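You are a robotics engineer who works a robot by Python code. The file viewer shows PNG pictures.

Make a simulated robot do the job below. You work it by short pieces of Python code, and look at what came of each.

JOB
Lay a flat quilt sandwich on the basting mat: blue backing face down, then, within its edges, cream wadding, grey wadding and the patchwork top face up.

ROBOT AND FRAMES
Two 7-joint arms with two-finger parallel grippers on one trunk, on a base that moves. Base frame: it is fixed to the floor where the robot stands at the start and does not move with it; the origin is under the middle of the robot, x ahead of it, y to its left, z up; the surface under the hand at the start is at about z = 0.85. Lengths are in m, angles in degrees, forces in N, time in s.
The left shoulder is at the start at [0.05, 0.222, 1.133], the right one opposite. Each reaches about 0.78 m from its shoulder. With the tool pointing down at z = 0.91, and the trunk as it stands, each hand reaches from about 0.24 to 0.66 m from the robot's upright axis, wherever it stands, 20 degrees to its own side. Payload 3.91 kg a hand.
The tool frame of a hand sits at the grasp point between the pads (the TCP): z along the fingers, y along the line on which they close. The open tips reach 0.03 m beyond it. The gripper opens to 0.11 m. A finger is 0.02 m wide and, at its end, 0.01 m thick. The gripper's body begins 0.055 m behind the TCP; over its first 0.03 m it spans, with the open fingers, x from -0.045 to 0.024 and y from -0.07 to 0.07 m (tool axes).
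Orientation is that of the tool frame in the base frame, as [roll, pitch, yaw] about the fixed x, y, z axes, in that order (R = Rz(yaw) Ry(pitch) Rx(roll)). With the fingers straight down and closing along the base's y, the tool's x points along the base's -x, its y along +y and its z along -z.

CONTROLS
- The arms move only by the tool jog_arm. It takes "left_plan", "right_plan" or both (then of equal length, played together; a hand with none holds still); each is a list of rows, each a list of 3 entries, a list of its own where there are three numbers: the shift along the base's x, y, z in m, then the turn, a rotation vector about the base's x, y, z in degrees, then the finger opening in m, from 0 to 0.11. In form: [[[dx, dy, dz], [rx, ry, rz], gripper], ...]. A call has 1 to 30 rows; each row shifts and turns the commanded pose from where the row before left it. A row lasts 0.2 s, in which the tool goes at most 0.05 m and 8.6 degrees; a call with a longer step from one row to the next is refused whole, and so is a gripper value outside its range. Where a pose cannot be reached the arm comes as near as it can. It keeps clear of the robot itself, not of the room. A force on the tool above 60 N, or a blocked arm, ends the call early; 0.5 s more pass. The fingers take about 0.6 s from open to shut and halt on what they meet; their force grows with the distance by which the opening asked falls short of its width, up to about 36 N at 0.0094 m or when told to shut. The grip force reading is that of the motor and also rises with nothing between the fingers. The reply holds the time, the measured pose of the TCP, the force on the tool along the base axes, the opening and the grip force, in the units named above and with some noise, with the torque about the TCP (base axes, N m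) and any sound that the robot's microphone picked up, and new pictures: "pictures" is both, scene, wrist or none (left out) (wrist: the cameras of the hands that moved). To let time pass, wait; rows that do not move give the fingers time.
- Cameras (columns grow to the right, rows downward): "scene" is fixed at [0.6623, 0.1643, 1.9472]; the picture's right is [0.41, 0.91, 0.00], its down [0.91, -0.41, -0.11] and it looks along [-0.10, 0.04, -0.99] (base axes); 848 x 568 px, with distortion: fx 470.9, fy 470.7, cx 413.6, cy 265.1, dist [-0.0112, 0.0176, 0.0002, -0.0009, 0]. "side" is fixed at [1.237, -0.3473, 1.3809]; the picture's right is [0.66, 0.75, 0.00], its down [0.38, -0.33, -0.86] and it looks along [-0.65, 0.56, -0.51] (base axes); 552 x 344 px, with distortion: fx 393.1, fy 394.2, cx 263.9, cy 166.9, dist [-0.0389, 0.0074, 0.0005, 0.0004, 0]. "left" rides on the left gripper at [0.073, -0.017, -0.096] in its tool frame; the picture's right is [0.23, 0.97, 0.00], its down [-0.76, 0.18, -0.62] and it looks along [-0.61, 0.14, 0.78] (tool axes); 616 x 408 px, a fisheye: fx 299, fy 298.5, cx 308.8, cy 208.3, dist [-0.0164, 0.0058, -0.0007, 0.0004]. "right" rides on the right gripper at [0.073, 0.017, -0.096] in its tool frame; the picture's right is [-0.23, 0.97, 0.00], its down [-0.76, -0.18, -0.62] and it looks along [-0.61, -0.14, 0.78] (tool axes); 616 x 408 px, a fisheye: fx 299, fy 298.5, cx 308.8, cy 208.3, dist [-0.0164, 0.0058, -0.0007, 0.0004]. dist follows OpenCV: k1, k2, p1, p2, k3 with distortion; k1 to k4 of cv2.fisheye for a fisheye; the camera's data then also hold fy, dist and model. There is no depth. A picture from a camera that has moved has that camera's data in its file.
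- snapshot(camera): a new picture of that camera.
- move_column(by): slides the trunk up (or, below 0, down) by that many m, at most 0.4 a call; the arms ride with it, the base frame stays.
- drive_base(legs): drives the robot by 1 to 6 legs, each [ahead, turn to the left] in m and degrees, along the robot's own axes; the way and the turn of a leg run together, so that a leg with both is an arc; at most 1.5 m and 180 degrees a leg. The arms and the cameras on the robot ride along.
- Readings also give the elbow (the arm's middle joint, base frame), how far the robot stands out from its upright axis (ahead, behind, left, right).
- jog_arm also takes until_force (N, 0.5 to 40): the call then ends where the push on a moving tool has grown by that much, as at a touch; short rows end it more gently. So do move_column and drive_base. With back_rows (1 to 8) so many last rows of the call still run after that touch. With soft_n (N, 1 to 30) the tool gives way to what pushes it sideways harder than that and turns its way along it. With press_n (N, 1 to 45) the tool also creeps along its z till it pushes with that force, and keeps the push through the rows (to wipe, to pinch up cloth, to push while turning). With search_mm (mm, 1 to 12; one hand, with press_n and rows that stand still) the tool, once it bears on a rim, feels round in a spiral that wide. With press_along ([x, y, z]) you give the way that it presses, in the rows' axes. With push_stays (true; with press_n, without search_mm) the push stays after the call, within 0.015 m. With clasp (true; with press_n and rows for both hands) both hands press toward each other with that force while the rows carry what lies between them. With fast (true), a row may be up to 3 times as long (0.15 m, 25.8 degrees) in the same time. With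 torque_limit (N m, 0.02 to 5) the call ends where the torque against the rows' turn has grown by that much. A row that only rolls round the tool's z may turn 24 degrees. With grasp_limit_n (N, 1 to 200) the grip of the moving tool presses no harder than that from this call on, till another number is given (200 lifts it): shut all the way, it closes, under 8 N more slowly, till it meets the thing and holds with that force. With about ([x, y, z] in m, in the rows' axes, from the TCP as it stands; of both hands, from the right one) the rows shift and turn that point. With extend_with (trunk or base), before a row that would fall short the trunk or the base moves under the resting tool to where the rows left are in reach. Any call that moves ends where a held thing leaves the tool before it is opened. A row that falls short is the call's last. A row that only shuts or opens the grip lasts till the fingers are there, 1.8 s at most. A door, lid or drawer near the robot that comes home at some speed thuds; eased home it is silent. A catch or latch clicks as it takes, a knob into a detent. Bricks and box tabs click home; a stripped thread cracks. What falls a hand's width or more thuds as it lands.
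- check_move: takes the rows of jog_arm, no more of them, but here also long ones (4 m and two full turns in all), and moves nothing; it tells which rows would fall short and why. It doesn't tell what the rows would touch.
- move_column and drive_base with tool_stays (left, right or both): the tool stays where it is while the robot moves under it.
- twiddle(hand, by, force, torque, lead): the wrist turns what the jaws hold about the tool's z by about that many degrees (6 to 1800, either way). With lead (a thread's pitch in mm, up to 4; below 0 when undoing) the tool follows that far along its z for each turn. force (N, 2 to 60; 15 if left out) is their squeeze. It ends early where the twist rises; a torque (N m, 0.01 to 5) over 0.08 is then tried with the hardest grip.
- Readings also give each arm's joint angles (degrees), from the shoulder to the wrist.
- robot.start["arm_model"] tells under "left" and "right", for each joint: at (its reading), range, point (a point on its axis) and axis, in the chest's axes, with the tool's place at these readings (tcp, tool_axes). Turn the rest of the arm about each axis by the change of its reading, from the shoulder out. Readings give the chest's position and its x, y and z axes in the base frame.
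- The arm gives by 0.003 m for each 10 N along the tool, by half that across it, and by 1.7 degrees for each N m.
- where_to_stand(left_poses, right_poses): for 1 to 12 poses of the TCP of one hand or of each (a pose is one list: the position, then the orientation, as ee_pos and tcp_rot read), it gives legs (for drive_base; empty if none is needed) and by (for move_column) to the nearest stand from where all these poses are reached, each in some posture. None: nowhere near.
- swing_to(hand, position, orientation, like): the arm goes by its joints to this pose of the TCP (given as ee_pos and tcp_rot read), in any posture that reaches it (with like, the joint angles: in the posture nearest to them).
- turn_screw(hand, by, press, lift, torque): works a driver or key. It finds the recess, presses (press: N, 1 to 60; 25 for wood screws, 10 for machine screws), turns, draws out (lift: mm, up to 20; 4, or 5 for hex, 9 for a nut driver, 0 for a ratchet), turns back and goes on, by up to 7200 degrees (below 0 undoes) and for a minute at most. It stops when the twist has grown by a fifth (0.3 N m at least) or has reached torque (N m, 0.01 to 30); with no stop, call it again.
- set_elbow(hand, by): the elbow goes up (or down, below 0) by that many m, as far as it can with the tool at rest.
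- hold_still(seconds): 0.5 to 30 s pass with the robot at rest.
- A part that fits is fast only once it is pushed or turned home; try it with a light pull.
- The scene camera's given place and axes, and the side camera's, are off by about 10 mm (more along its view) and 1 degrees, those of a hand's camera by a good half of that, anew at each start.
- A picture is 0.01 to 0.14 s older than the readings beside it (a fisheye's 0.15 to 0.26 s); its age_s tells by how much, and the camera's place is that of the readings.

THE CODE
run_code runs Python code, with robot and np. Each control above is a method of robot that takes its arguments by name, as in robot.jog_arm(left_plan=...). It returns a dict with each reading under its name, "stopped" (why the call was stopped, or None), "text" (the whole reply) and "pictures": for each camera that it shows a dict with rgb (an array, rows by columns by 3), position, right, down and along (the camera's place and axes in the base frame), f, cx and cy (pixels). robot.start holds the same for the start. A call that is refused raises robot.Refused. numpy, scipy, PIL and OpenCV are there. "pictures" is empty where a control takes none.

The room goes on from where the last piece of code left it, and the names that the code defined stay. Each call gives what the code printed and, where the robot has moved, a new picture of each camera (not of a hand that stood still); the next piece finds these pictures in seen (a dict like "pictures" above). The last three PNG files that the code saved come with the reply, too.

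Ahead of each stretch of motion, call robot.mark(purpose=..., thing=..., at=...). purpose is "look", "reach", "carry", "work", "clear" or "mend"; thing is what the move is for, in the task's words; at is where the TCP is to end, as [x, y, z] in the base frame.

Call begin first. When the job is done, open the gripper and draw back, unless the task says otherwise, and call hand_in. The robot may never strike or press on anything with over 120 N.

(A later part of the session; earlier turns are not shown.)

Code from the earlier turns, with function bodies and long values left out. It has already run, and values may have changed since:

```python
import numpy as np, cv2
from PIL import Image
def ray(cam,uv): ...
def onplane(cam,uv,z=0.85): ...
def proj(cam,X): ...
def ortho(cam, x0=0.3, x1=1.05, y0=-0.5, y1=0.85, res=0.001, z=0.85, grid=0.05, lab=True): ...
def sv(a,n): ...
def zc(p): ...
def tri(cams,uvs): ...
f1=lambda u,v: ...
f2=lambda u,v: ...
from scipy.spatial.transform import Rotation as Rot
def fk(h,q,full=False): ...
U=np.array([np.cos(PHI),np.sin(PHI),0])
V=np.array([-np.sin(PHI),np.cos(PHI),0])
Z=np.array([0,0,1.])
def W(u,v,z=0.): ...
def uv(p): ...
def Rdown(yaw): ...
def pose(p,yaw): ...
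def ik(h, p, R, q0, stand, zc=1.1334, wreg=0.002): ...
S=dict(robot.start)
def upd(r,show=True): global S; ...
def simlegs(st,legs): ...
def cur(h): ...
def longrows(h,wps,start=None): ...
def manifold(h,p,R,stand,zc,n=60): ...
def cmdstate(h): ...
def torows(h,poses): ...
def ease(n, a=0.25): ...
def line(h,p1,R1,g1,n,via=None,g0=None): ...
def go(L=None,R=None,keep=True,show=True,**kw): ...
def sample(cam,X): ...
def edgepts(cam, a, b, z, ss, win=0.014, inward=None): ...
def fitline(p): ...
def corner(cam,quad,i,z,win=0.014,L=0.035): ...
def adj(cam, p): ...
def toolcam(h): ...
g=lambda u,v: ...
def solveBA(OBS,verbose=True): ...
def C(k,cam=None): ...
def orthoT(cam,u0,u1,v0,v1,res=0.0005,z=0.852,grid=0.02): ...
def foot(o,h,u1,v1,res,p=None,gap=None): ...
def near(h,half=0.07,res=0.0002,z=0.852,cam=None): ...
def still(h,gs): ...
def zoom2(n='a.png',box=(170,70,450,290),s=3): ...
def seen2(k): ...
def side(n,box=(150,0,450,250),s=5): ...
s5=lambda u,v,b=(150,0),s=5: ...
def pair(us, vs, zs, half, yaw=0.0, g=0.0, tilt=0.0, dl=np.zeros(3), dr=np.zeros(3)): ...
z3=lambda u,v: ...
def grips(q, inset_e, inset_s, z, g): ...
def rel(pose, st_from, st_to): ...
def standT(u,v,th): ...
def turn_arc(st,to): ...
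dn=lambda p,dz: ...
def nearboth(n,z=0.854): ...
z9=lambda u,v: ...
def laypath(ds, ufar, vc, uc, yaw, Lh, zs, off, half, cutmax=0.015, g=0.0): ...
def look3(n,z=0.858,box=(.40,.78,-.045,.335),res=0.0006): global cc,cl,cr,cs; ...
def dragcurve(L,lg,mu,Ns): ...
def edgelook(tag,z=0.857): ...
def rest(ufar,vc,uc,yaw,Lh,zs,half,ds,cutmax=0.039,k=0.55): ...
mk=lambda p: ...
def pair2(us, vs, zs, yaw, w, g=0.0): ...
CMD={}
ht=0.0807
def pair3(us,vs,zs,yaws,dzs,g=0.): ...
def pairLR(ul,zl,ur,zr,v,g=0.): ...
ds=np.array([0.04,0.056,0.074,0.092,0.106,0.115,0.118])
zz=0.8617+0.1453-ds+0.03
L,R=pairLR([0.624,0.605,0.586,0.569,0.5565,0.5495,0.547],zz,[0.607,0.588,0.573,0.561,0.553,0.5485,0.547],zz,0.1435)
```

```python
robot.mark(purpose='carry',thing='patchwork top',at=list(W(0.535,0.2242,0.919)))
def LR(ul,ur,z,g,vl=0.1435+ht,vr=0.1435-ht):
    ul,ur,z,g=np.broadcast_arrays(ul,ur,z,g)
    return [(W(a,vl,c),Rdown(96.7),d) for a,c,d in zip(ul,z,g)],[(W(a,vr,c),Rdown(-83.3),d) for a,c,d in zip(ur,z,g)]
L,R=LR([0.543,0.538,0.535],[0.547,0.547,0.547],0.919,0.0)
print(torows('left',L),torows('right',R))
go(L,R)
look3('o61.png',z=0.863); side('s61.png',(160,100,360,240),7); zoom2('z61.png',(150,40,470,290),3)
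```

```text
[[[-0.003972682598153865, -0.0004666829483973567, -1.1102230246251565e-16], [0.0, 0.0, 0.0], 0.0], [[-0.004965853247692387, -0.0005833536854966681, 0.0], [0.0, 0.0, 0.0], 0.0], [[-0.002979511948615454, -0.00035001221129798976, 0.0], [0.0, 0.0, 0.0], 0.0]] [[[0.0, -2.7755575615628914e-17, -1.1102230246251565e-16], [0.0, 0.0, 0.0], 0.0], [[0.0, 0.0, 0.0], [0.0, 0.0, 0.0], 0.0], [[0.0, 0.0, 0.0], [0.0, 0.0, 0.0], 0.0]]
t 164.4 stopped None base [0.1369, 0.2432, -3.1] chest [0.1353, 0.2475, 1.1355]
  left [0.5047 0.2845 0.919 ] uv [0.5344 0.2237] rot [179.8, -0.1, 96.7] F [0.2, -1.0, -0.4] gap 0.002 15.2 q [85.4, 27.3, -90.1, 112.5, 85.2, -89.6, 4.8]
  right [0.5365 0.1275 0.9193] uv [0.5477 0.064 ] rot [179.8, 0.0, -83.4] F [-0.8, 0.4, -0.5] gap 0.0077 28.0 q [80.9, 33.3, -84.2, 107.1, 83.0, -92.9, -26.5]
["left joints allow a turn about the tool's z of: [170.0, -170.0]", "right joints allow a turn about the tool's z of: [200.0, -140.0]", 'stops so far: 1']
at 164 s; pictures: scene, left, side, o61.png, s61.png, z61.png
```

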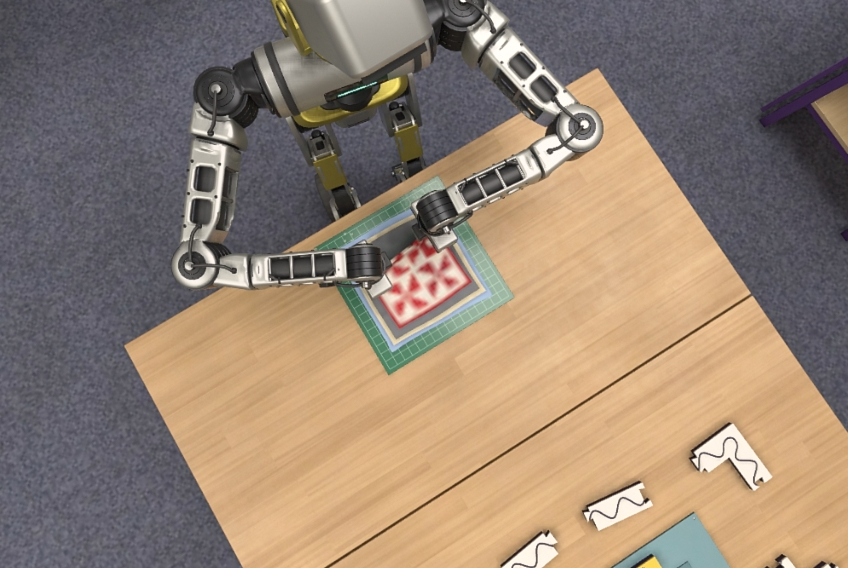

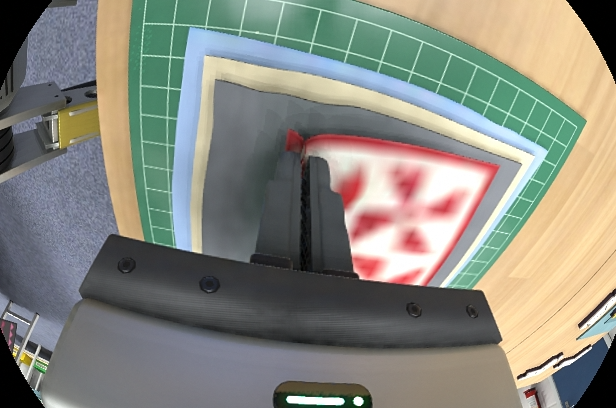

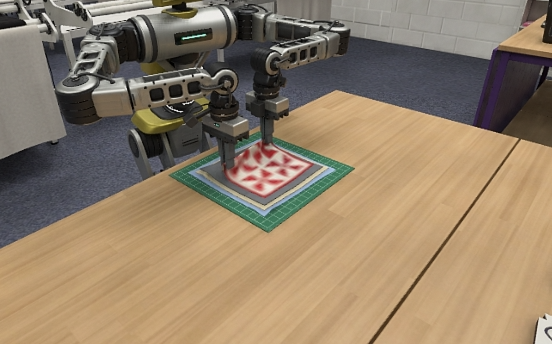

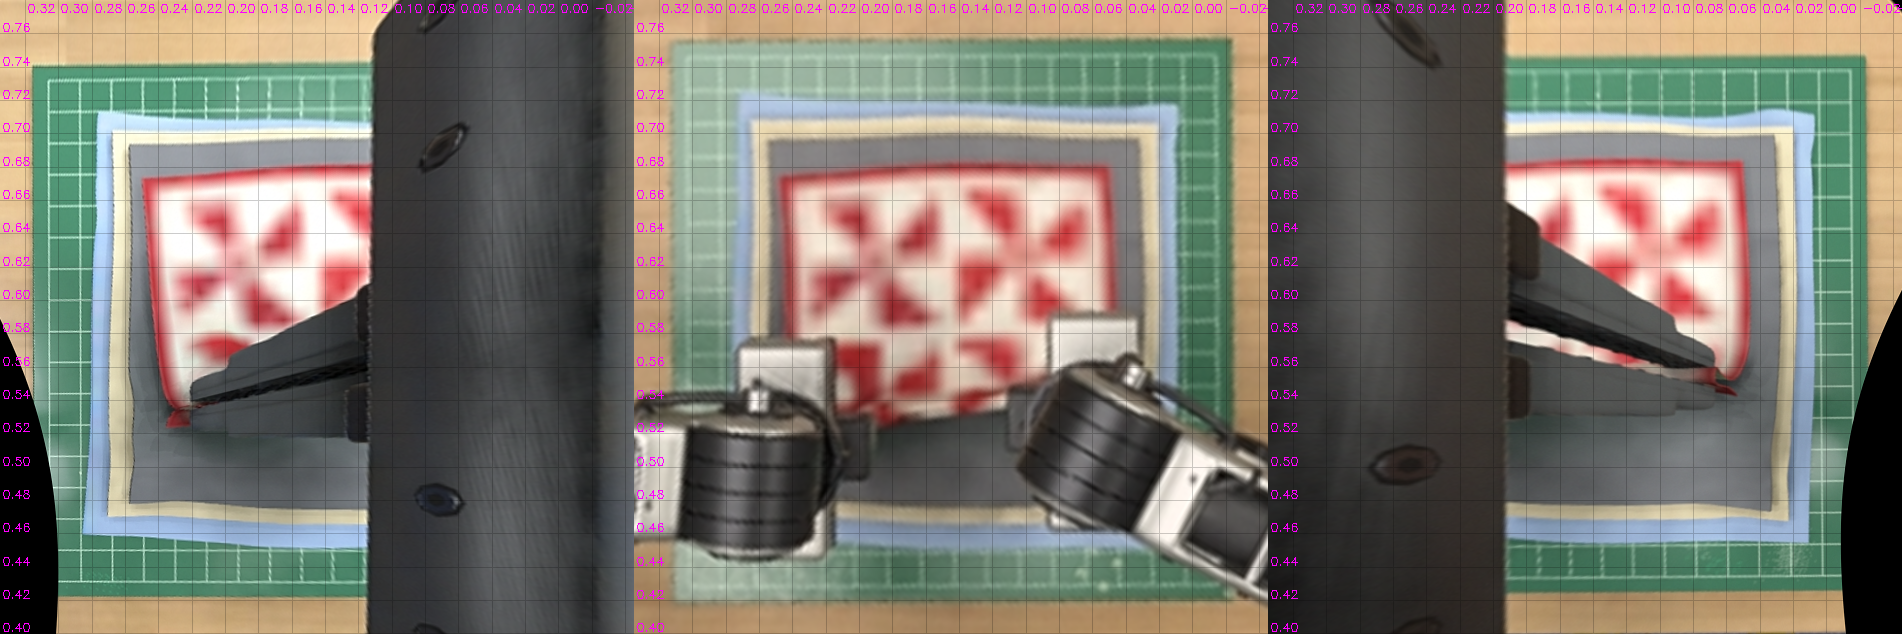

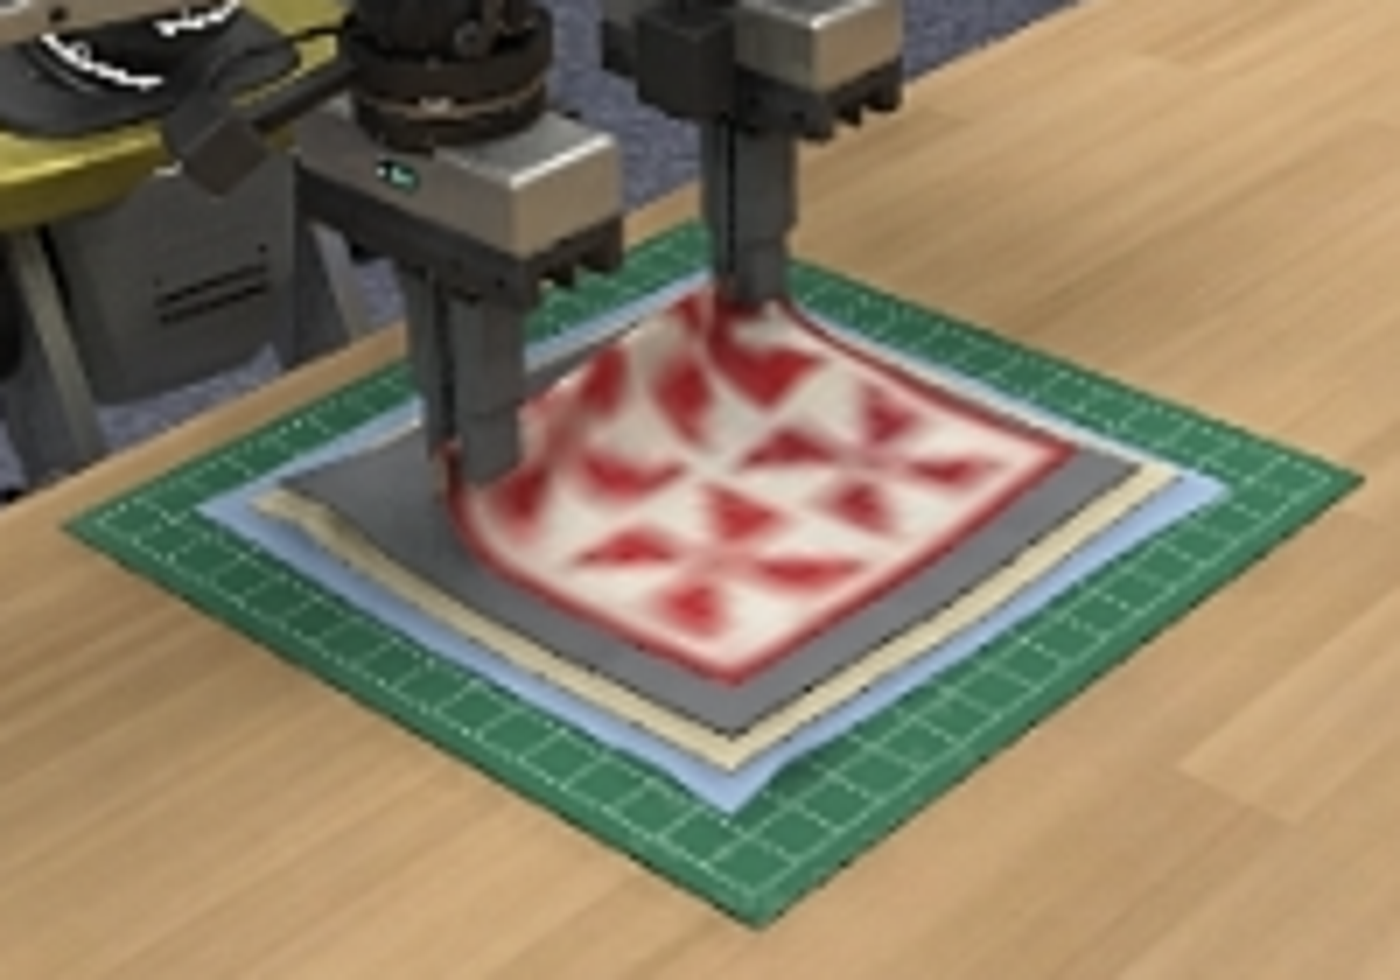

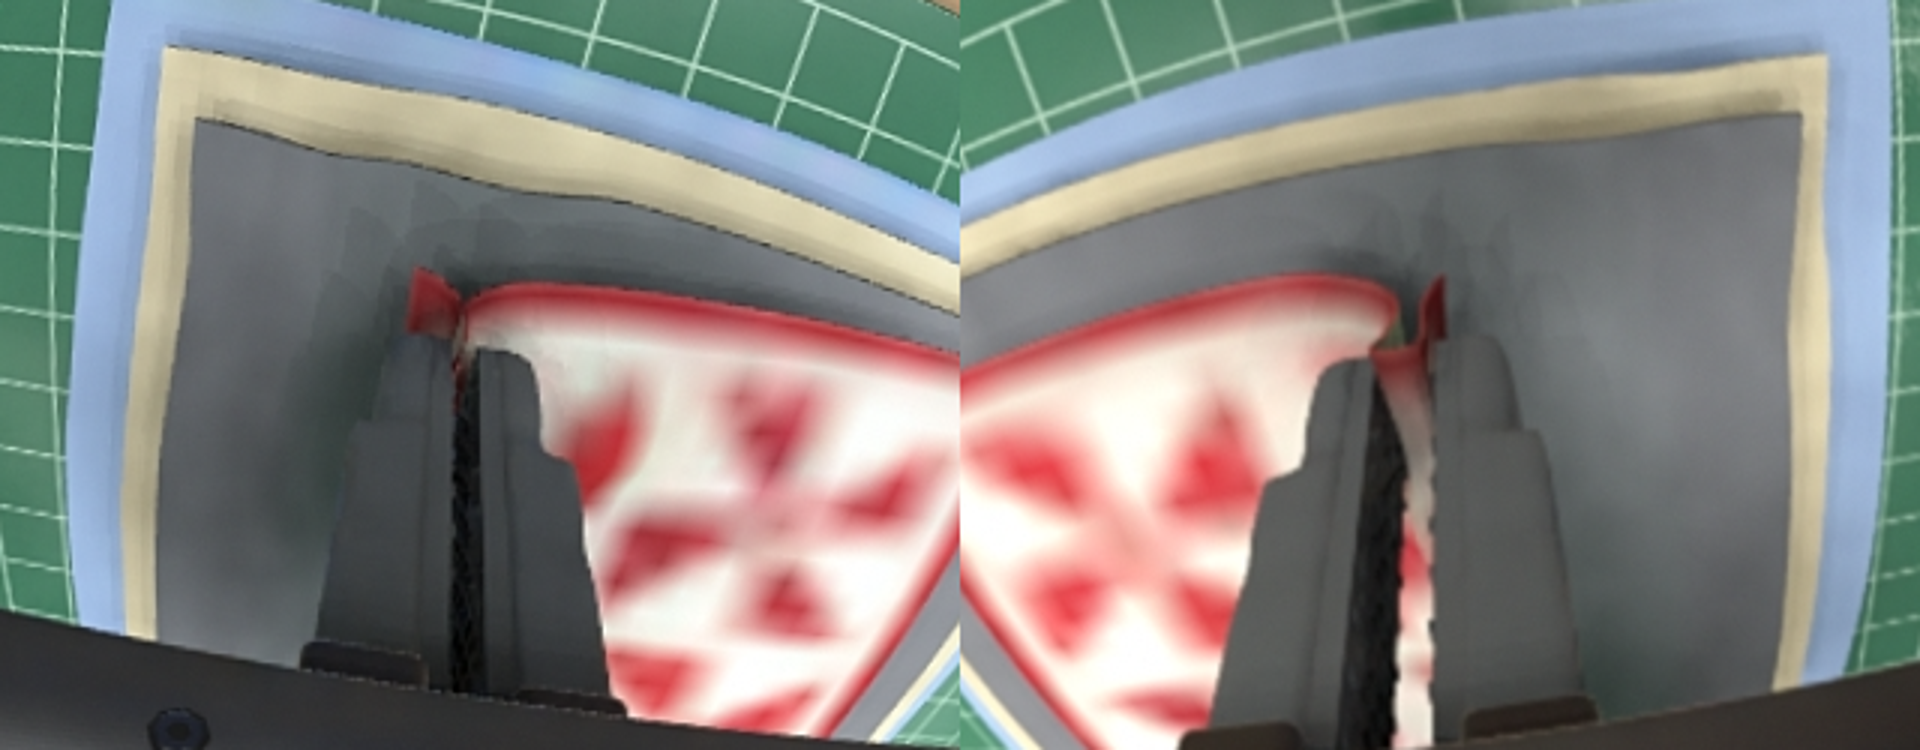

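```python
robot.mark(purpose='clear',thing='patchwork top',at=list(W(0.508,0.2242,0.922)))
L,R=LR([0.534,0.524,0.512,0.508],[0.543,0.531,0.518,0.513],[0.920,0.921,0.922,0.922],[0.022,0.05,0.07,0.07])
go(L,R)
look3('o62.png',z=0.864); side('s62.png',(160,100,360,240),7); zoom2('z62.png',(150,40,470,290),3)
```

```text
t 165.7 stopped None base [0.1369, 0.2432, -3.1] chest [0.1356, 0.2463, 1.138]
  left [0.4781 0.2813 0.9235] uv [0.5077 0.2236] rot [179.8, -0.2, 96.7] F [0.6, 0.4, 0.4] gap 0.0696 0.1 q [85.5, 27.1, -90.7, 117.6, 85.1, -89.6, 10.2]
  right [0.5029 0.1219 0.9197] uv [0.5137 0.0624] rot [179.9, 0.0, -83.4] F [0.5, 0.6, -0.3] gap 0.0698 0.0 q [80.0, 36.5, -84.2, 115.6, 82.7, -93.3, -21.2]
["left joints allow a turn about the tool's z of: [180.0, -160.0]", "right joints allow a turn about the tool's z of: [190.0, -150.0]", 'stops so far: 1']
at 166 s; pictures: scene, right, left, side, o62.png, s62.png, z62.png
```

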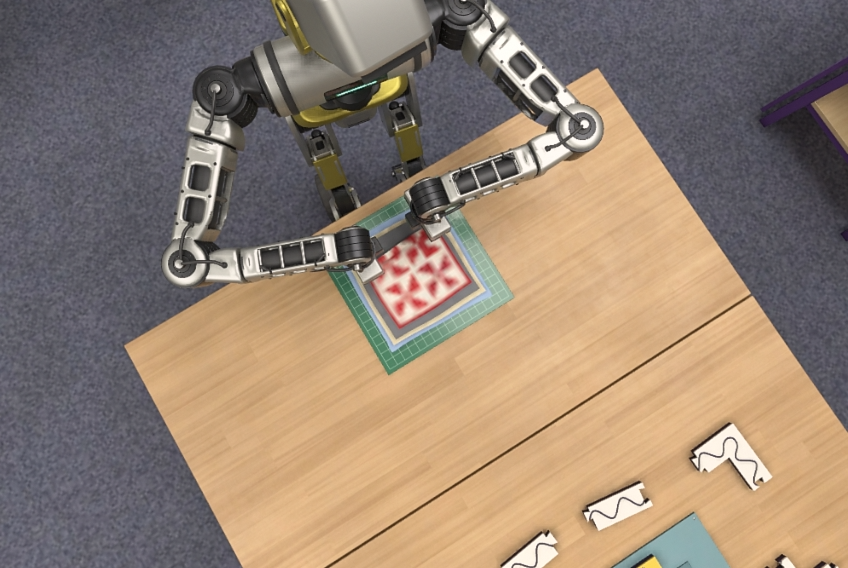

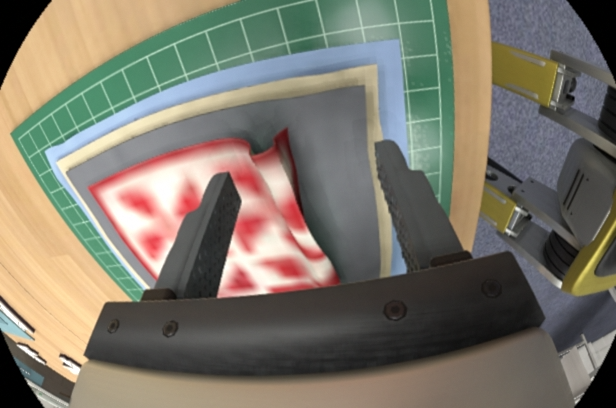

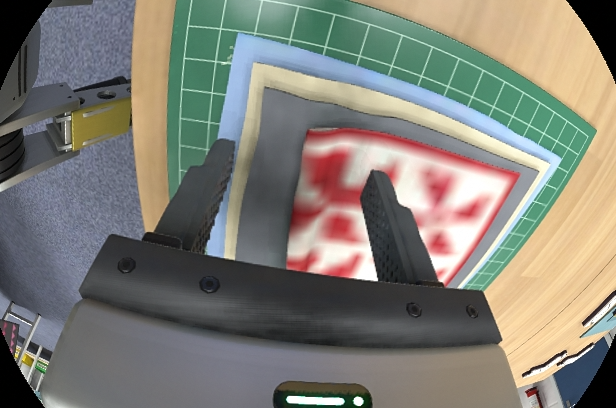

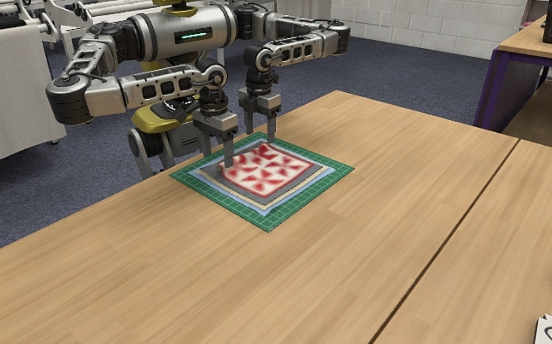

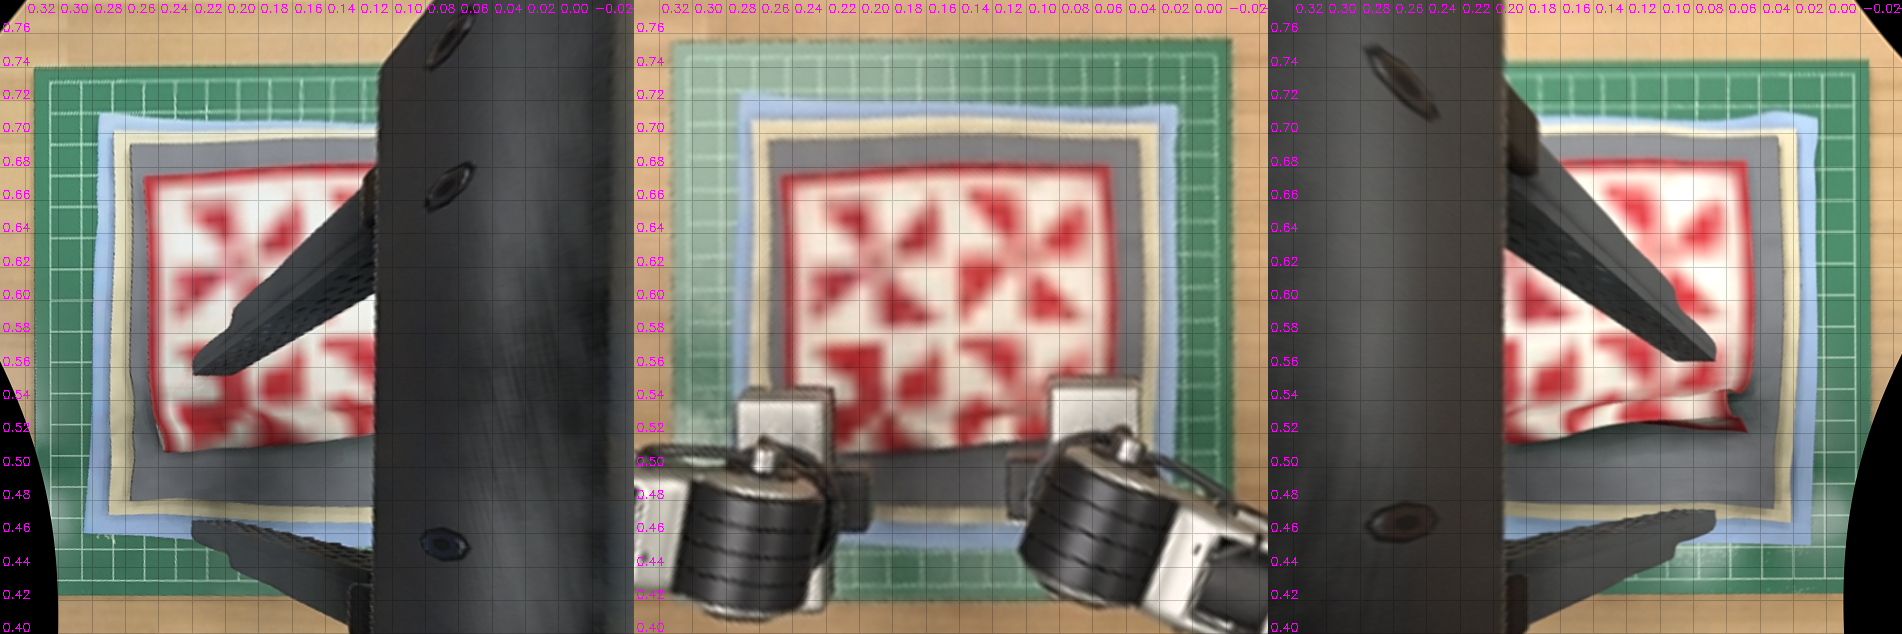

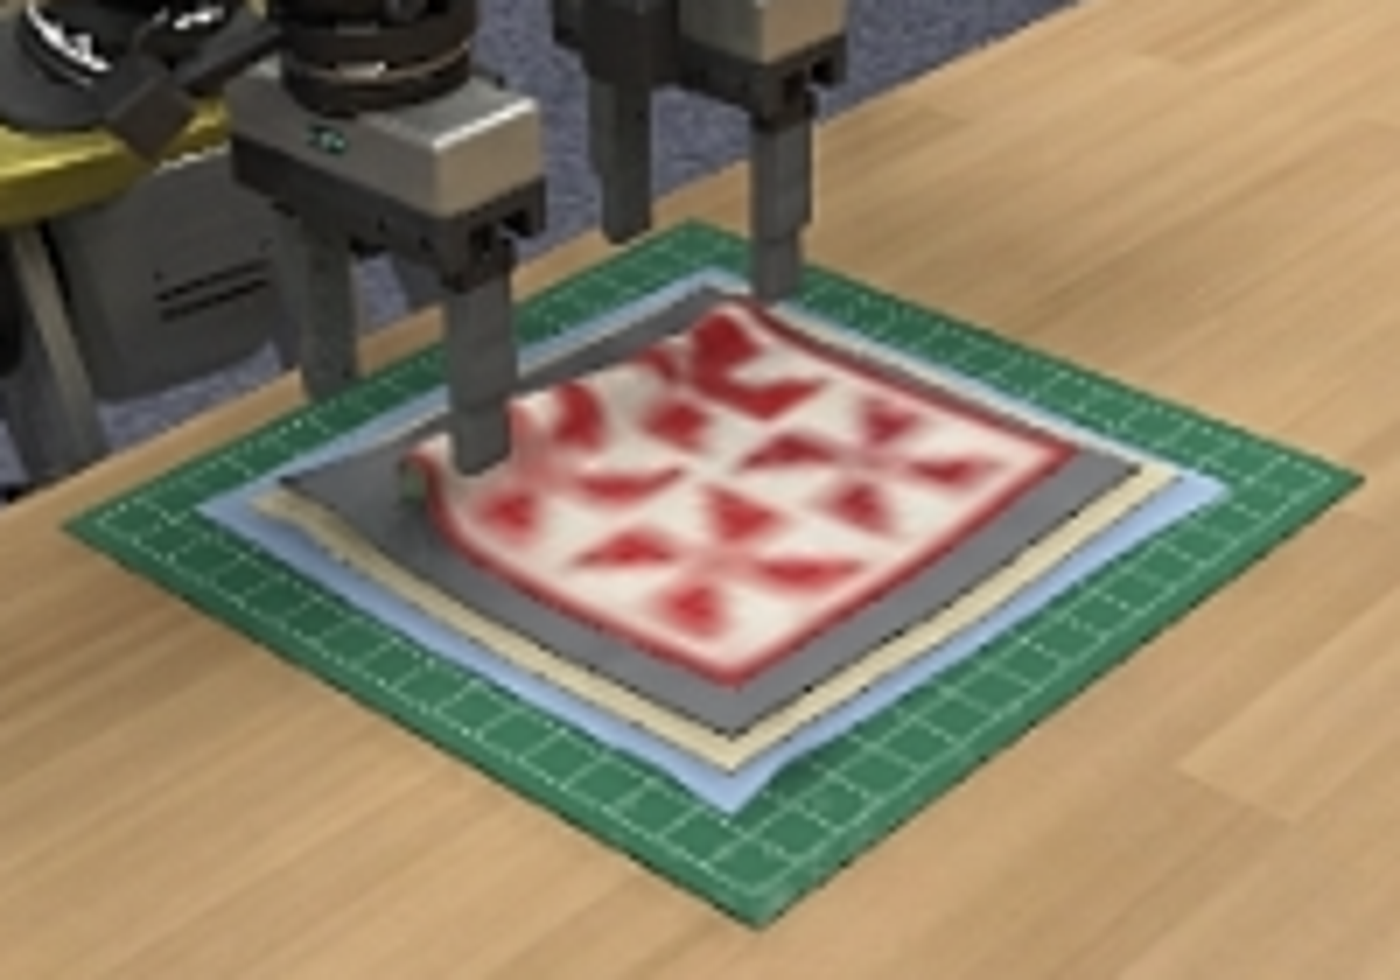

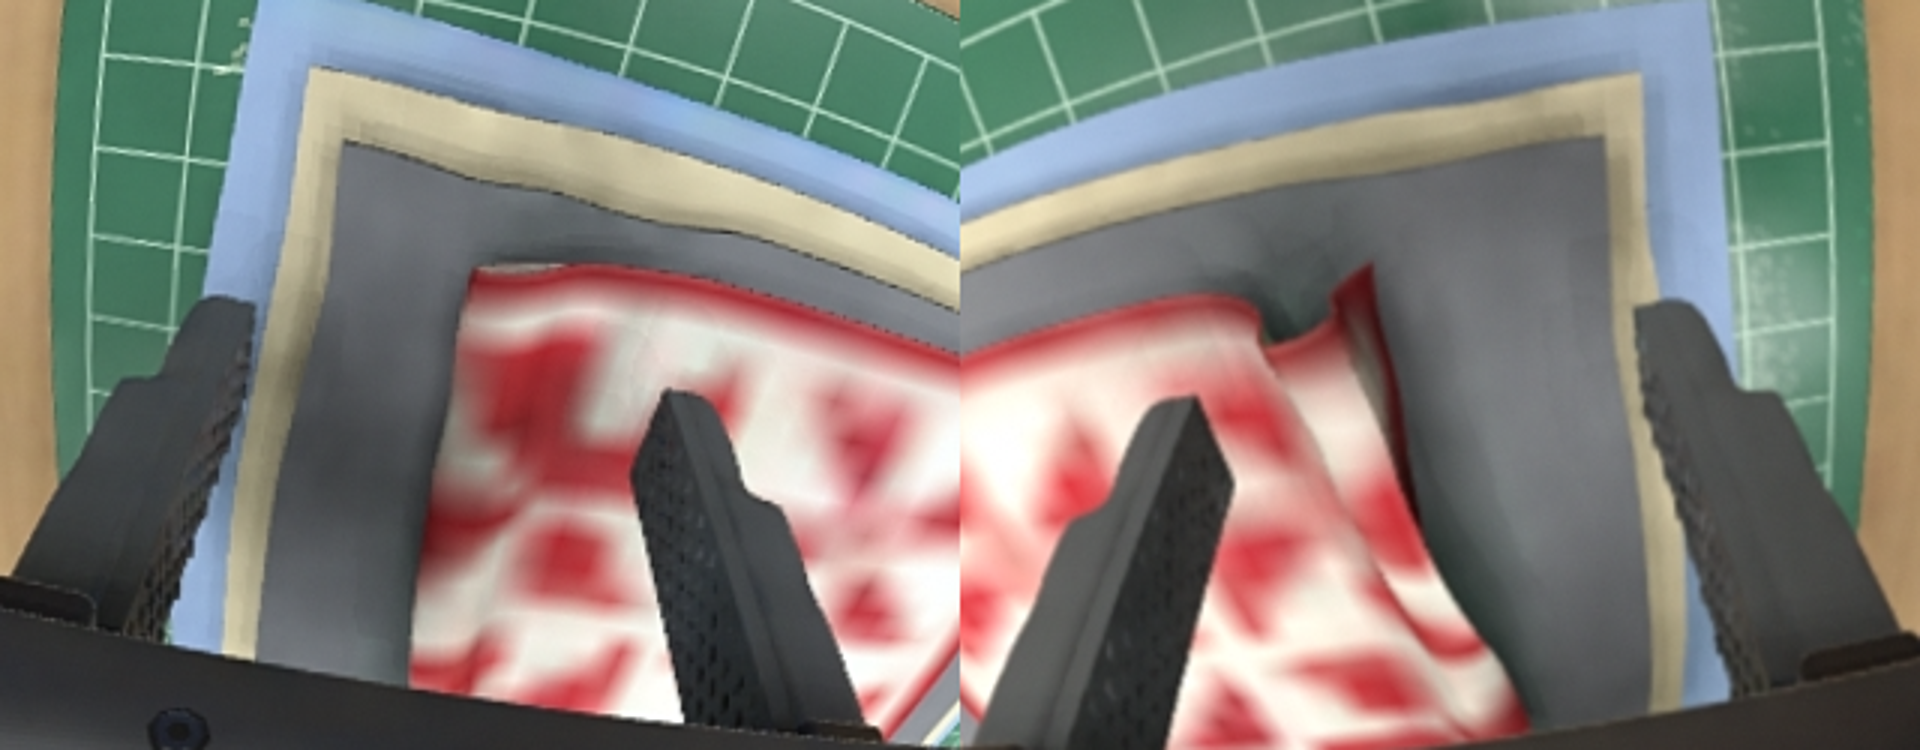

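```python
def big(k,box,s,n):
    im=Image.fromarray(seen2(k)['rgb']).crop(box);im=im.resize((im.width*s,im.height*s),Image.LANCZOS);im.save(n)
big('left',(260,95,400,275),7,'l63.png');big('right',(210,105,360,295),7,'r63.png');big('side',(195,125,295,185),14,'s63.png')
```

```text
at 166 s; pictures: l63.png, r63.png, s63.png
```

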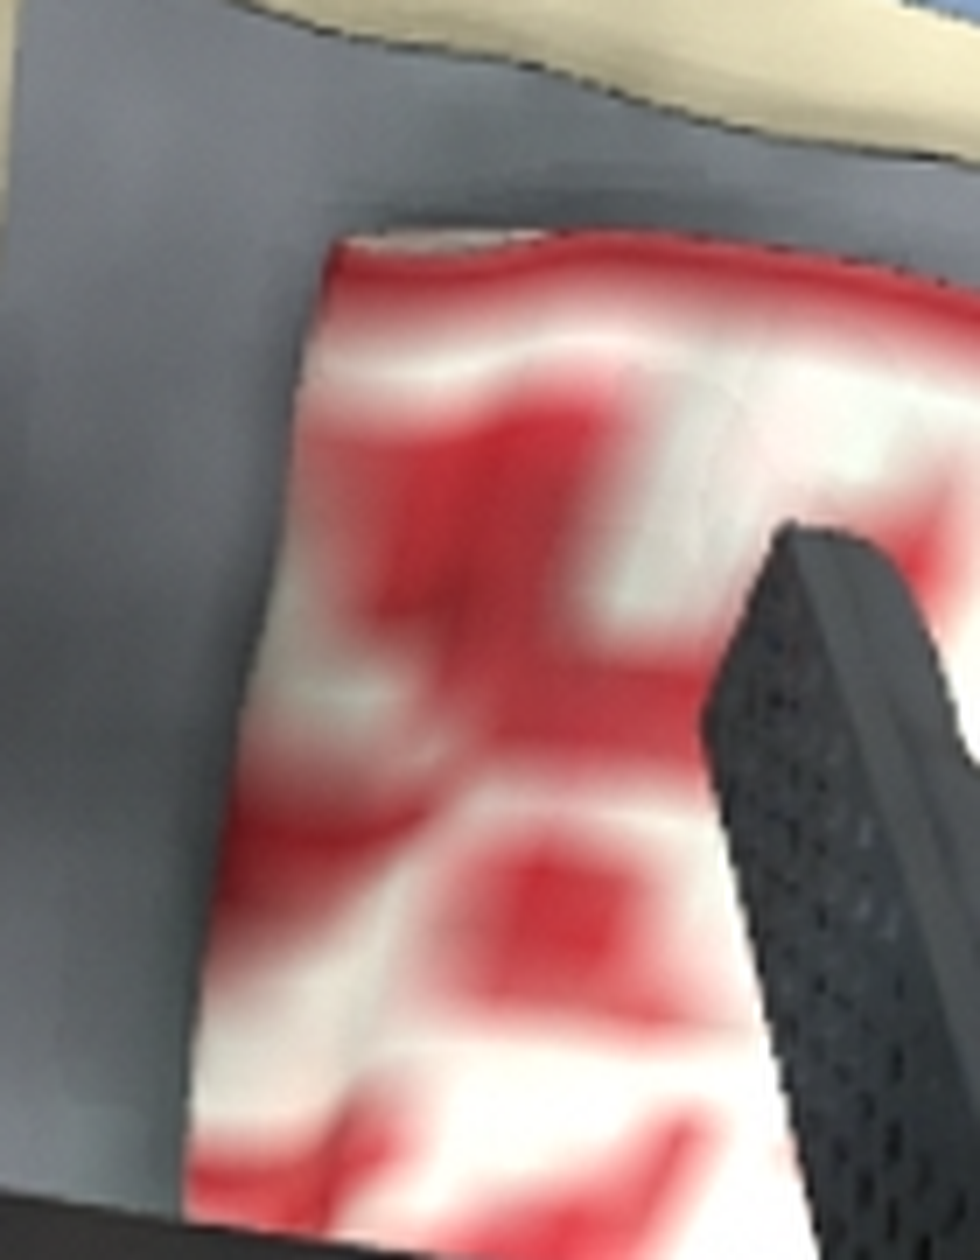

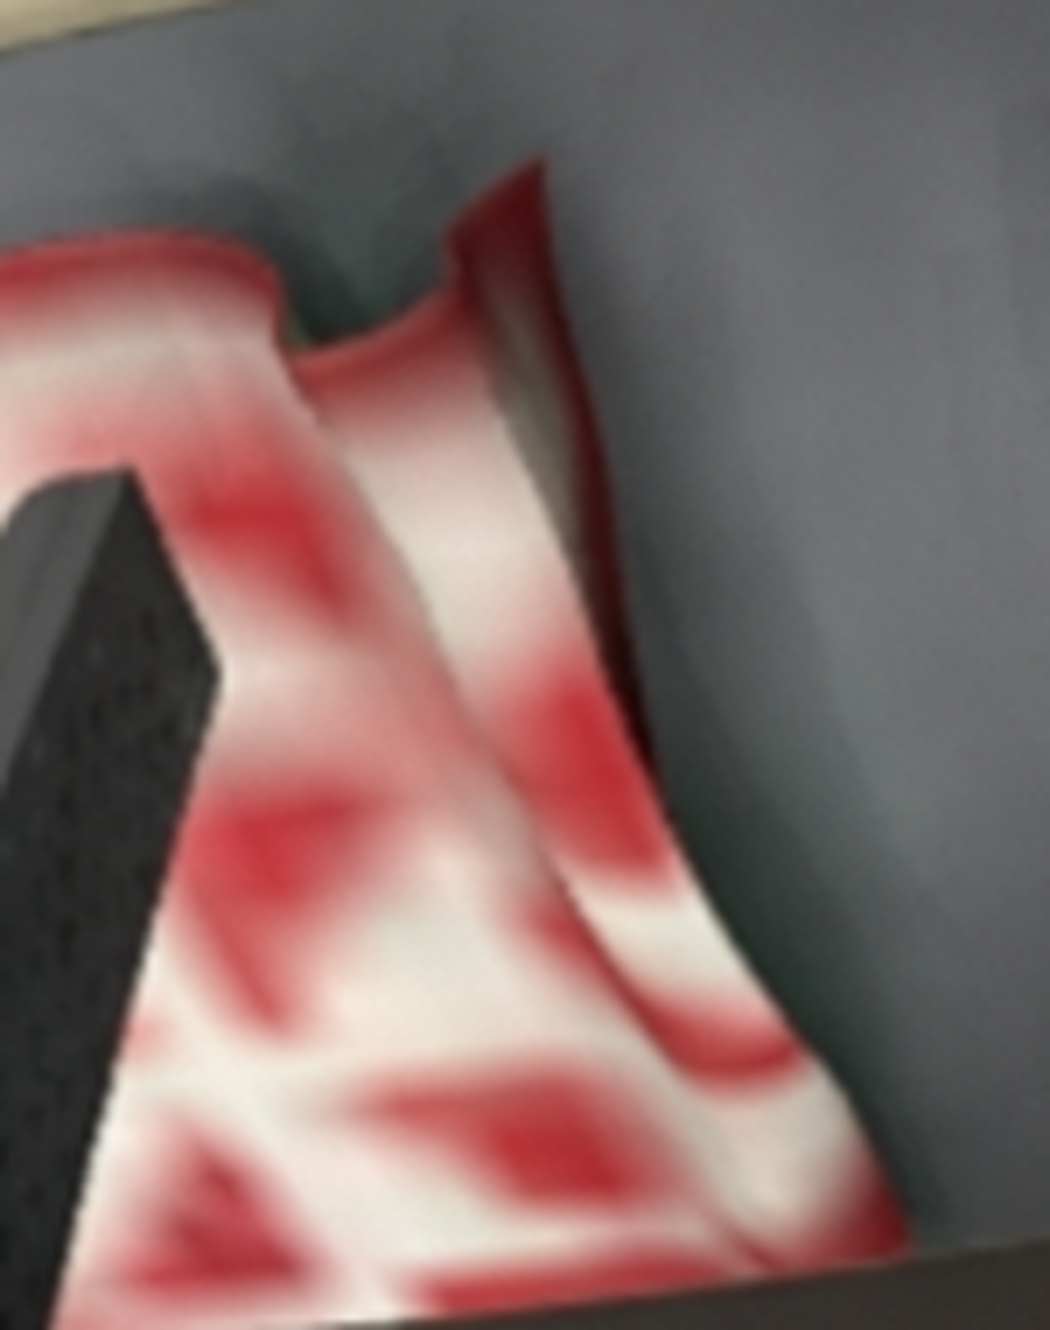

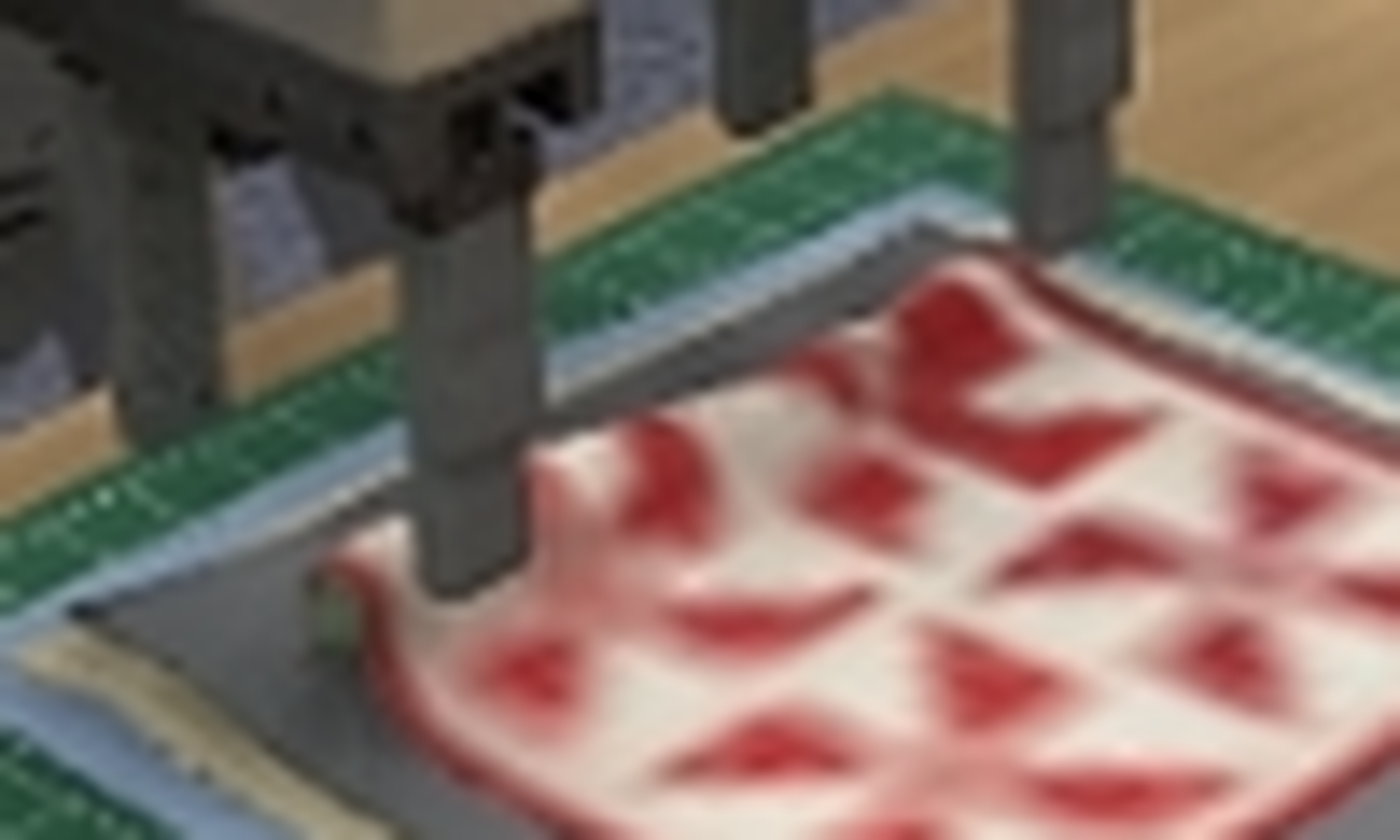

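```python
cl=C('left',seen2('left'));cr=C('right',seen2('right'));cs=C('side',seen2('side'))
def onplane(c,px,axis,val):
    d=ray(c,[px])[0];o=np.array(c['position']);t=(val-o@axis)/(d@axis);p=o+t*d;return np.round([p@U,p@V,p[2]],4)
sp=lambda x,y:(195+x/14-0.5,125+y/14-0.5)
lp=lambda x,y:(260+x/7-0.5,95+y/7-0.5)
rp=lambda x,y:(210+x/7-0.5,105+y/7-0.5)
print('cams',[np.round([c['position']@U,c['position']@V,c['position'][2]],3) for c in (cl,cr,cs)])
print('side: right edge on v=0.05')
for p in [(600,835),(480,775),(400,710),(372,660),(370,600),(340,560),(315,575),(325,655)]: print(p,onplane(cs,sp(*p),V,0.05))
print('side: left edge on v=0.245')
for p in [(1400,440),(1200,355),(1080,290),(1000,248),(960,250)]: print(p,onplane(cs,sp(*p),V,0.245))
print('side: ridge silhouette on u=0.52')
for p in [(400,515),(560,440),(650,415),(780,355),(880,315),(940,265)]: print(p,onplane(cs,sp(*p),U,0.52))
print('right cam: edge on v=0.049')
for p in [(0,262),(150,230),(250,248),(280,300),(295,355),(370,335),(445,290),(448,232),(540,158)]: print(p,onplane(cr,rp(*p),V,0.049),onplane(cr,rp(*p),Z,0.864))
print('right cam: flap bottom on z');
for p in [(560,320),(605,450),(650,740)]: print(p,onplane(cr,rp(*p),Z,0.864))
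print('left cam: edge on v=0.245')
for p in [(980,282),(800,243),(620,228),(520,238),(420,250),(340,240),(440,230)]: print(p,onplane(cl,lp(*p),V,0.245),onplane(cl,lp(*p),Z,0.864))
print('left cam nose on z=.875')
for p in [(330,255),(295,420),(250,680),(205,960),(185,1200)]: print(p,onplane(cl,lp(*p),Z,0.875))
print('right cam nose on z=.88')
for p in [(470,330),(560,560),(660,790),(800,1050),(912,1235)]: print(p,onplane(cr,rp(*p),Z,0.88))
print('right cam front crest on z=.878')
for p in [(300,380),(430,620),(560,880),(680,1060),(770,1260)]: print(p,onplane(cr,rp(*p),Z,0.878))
```

```text
cams [array([0.492, 0.305, 1.025]), array([ 0.494, -0.014,  1.017]), array([ 1.176, -0.485,  1.376])]
side: right edge on v=0.05
(600, 835) [0.5937 0.05   0.8635]
(480, 775) [0.5638 0.05   0.863 ]
(400, 710) [0.5437 0.05   0.8681]
(372, 660) [0.5371 0.05   0.8757]
(370, 600) [0.5378 0.05   0.8882]
(340, 560) [0.5306 0.05   0.8934]
(315, 575) [0.5234 0.05   0.8876]
(325, 655) [0.5244 0.05   0.8716]
side: left edge on v=0.245
(1400, 440) [0.6124 0.245  0.866 ]
(1200, 355) [0.5623 0.245  0.8667]
(1080, 290) [0.531  0.245  0.8703]
(1000, 248) [0.5095 0.245  0.8724]
(960, 250) [0.4985 0.245  0.8683]
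side: ridge silhouette on u=0.52
(400, 515) [0.52   0.0735 0.8884]
(560, 440) [0.52   0.1131 0.8872]
(650, 415) [0.52   0.1361 0.8829]
(780, 355) [0.52   0.1709 0.8816]
(880, 315) [0.52   0.1987 0.8792]
(940, 265) [0.52   0.216  0.8833]
right cam: edge on v=0.049
(0, 262) [0.5725 0.049  0.8531] [0.5673 0.0448 0.864 ]
(150, 230) [0.557  0.049  0.8553] [0.5536 0.0456 0.864 ]
(250, 248) [0.5456 0.049  0.865 ] [0.5459 0.0494 0.864 ]
(280, 300) [0.5408 0.049  0.8767] [0.545  0.0546 0.864 ]
(295, 355) [0.5378 0.049  0.8868] [0.5455 0.0599 0.864 ]
(370, 335) [0.5321 0.049  0.8863] [0.5387 0.0597 0.864 ]
(445, 290) [0.527  0.049  0.8816] [0.5314 0.0571 0.864 ]
(448, 232) [0.5279 0.049  0.8712] [0.5296 0.0521 0.864 ]
(540, 158) [0.5213 0.049  0.8603] [0.5207 0.0475 0.864 ]
right cam: flap bottom on z
(560, 320) [0.5229 0.0621 0.864 ]
(605, 450) [0.5223 0.0752 0.864 ]
(650, 740) [0.5261 0.1072 0.864 ]
left cam: edge on v=0.245
(980, 282) [0.5667 0.245  0.858 ] [0.564  0.2472 0.864 ]
(800, 243) [0.5483 0.245  0.8607] [0.5471 0.2462 0.864 ]
(620, 228) [0.5308 0.245  0.8679] [0.5318 0.2435 0.864 ]
(520, 238) [0.5217 0.245  0.8751] [0.5239 0.2405 0.864 ]
(420, 250) [0.5134 0.245  0.8819] [0.5161 0.2375 0.864 ]
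(340, 240) [0.5073 0.245  0.8832] [0.5094 0.2368 0.864 ]
(440, 230) [0.5152 0.245  0.8771] [0.5173 0.2397 0.864 ]
left cam nose on z=.875
(330, 255) [0.5077 0.2401 0.875 ]
(295, 420) [0.5083 0.225  0.875 ]
(250, 680) [0.5102 0.1987 0.875 ]
(205, 960) [0.5128 0.1644 0.875 ]
(185, 1200) [0.5175 0.1276 0.875 ]
right cam nose on z=.88
(470, 330) [0.5265 0.0534 0.88  ]
(560, 560) [0.5254 0.075  0.88  ]
(660, 790) [0.5232 0.1002 0.88  ]
(800, 1050) [0.5177 0.1356 0.88  ]
(912, 1235) [0.5115 0.168  0.88  ]
right cam front crest on z=.878
(300, 380) [0.5411 0.0554 0.878 ]
(430, 620) [0.5379 0.0797 0.878 ]
(560, 880) [0.535  0.1104 0.878 ]
(680, 1060) [0.5299 0.1366 0.878 ]
(770, 1260) [0.5278 0.1715 0.878 ]
at 166 s; pictures: none, as the robot has not moved
```

```python
robot.mark(purpose='mend',thing='patchwork top',at=list(W(0.525,0.229,0.899)))
def PL(h,us,vs,zs,gs,tilt=0.):
    us,vs,zs,gs,tilt=np.broadcast_arrays(us,vs,zs,gs,tilt)
    R0=Rdown(96.7 if h=='left' else -83.3)
    return [(W(u,v,z),Rot.from_rotvec(-V*np.radians(t))*R0,float(g)) for u,v,z,g,t in zip(us,vs,zs,gs,tilt)]
L=PL('left',[0.513,0.521,0.525,0.525,0.525,0.525,0.525],[0.2255,0.228,0.229,0.229,0.229,0.229,0.229],[0.917,0.906,0.8995,0.899,0.899,0.899,0.899],[0.064,0.054,0.046,0.032,0.018,0.006,0.0])
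R=PL('right',[0.519,0.528,0.5325,0.5325,0.5325,0.5325,0.5325],[0.0635,0.0645,0.065,0.065,0.065,0.065,0.065],[0.920,0.912,0.9075,0.907,0.907,0.907,0.907],[0.064,0.052,0.042,0.030,0.018,0.006,0.0])
go(L,R)
big('left',(250,90,400,250),7,'l64.png');big('right',(210,90,360,250),7,'r64.png');big('side',(195,125,295,185),14,'s64.png')
```

```text
t 172.8 stopped None base [0.1369, 0.2432, -3.1] chest [0.1356, 0.2463, 1.138]
  left [0.4956 0.2895 0.8993] uv [0.526  0.2297] rot [179.8, -0.2, 96.7] F [0.4, 0.3, 0.7] gap 0.0022 11.8 q [83.3, 28.2, -92.5, 114.3, 82.2, -87.5, 6.1]
  right [0.5231 0.1272 0.9052] uv [0.5344 0.0653] rot [180.0, 0.1, -83.3] F [-0.1, 0.0, 0.3] gap 0.009 9.7 q [78.8, 34.2, -85.1, 110.2, 80.9, -91.9, -24.3]
["left joints allow a turn about the tool's z of: [170.0, -170.0]", "right joints allow a turn about the tool's z of: [200.0, -140.0]", 'stops so far: 1']
at 173 s; pictures: scene, right, left, side, l64.png, r64.png, s64.png
```

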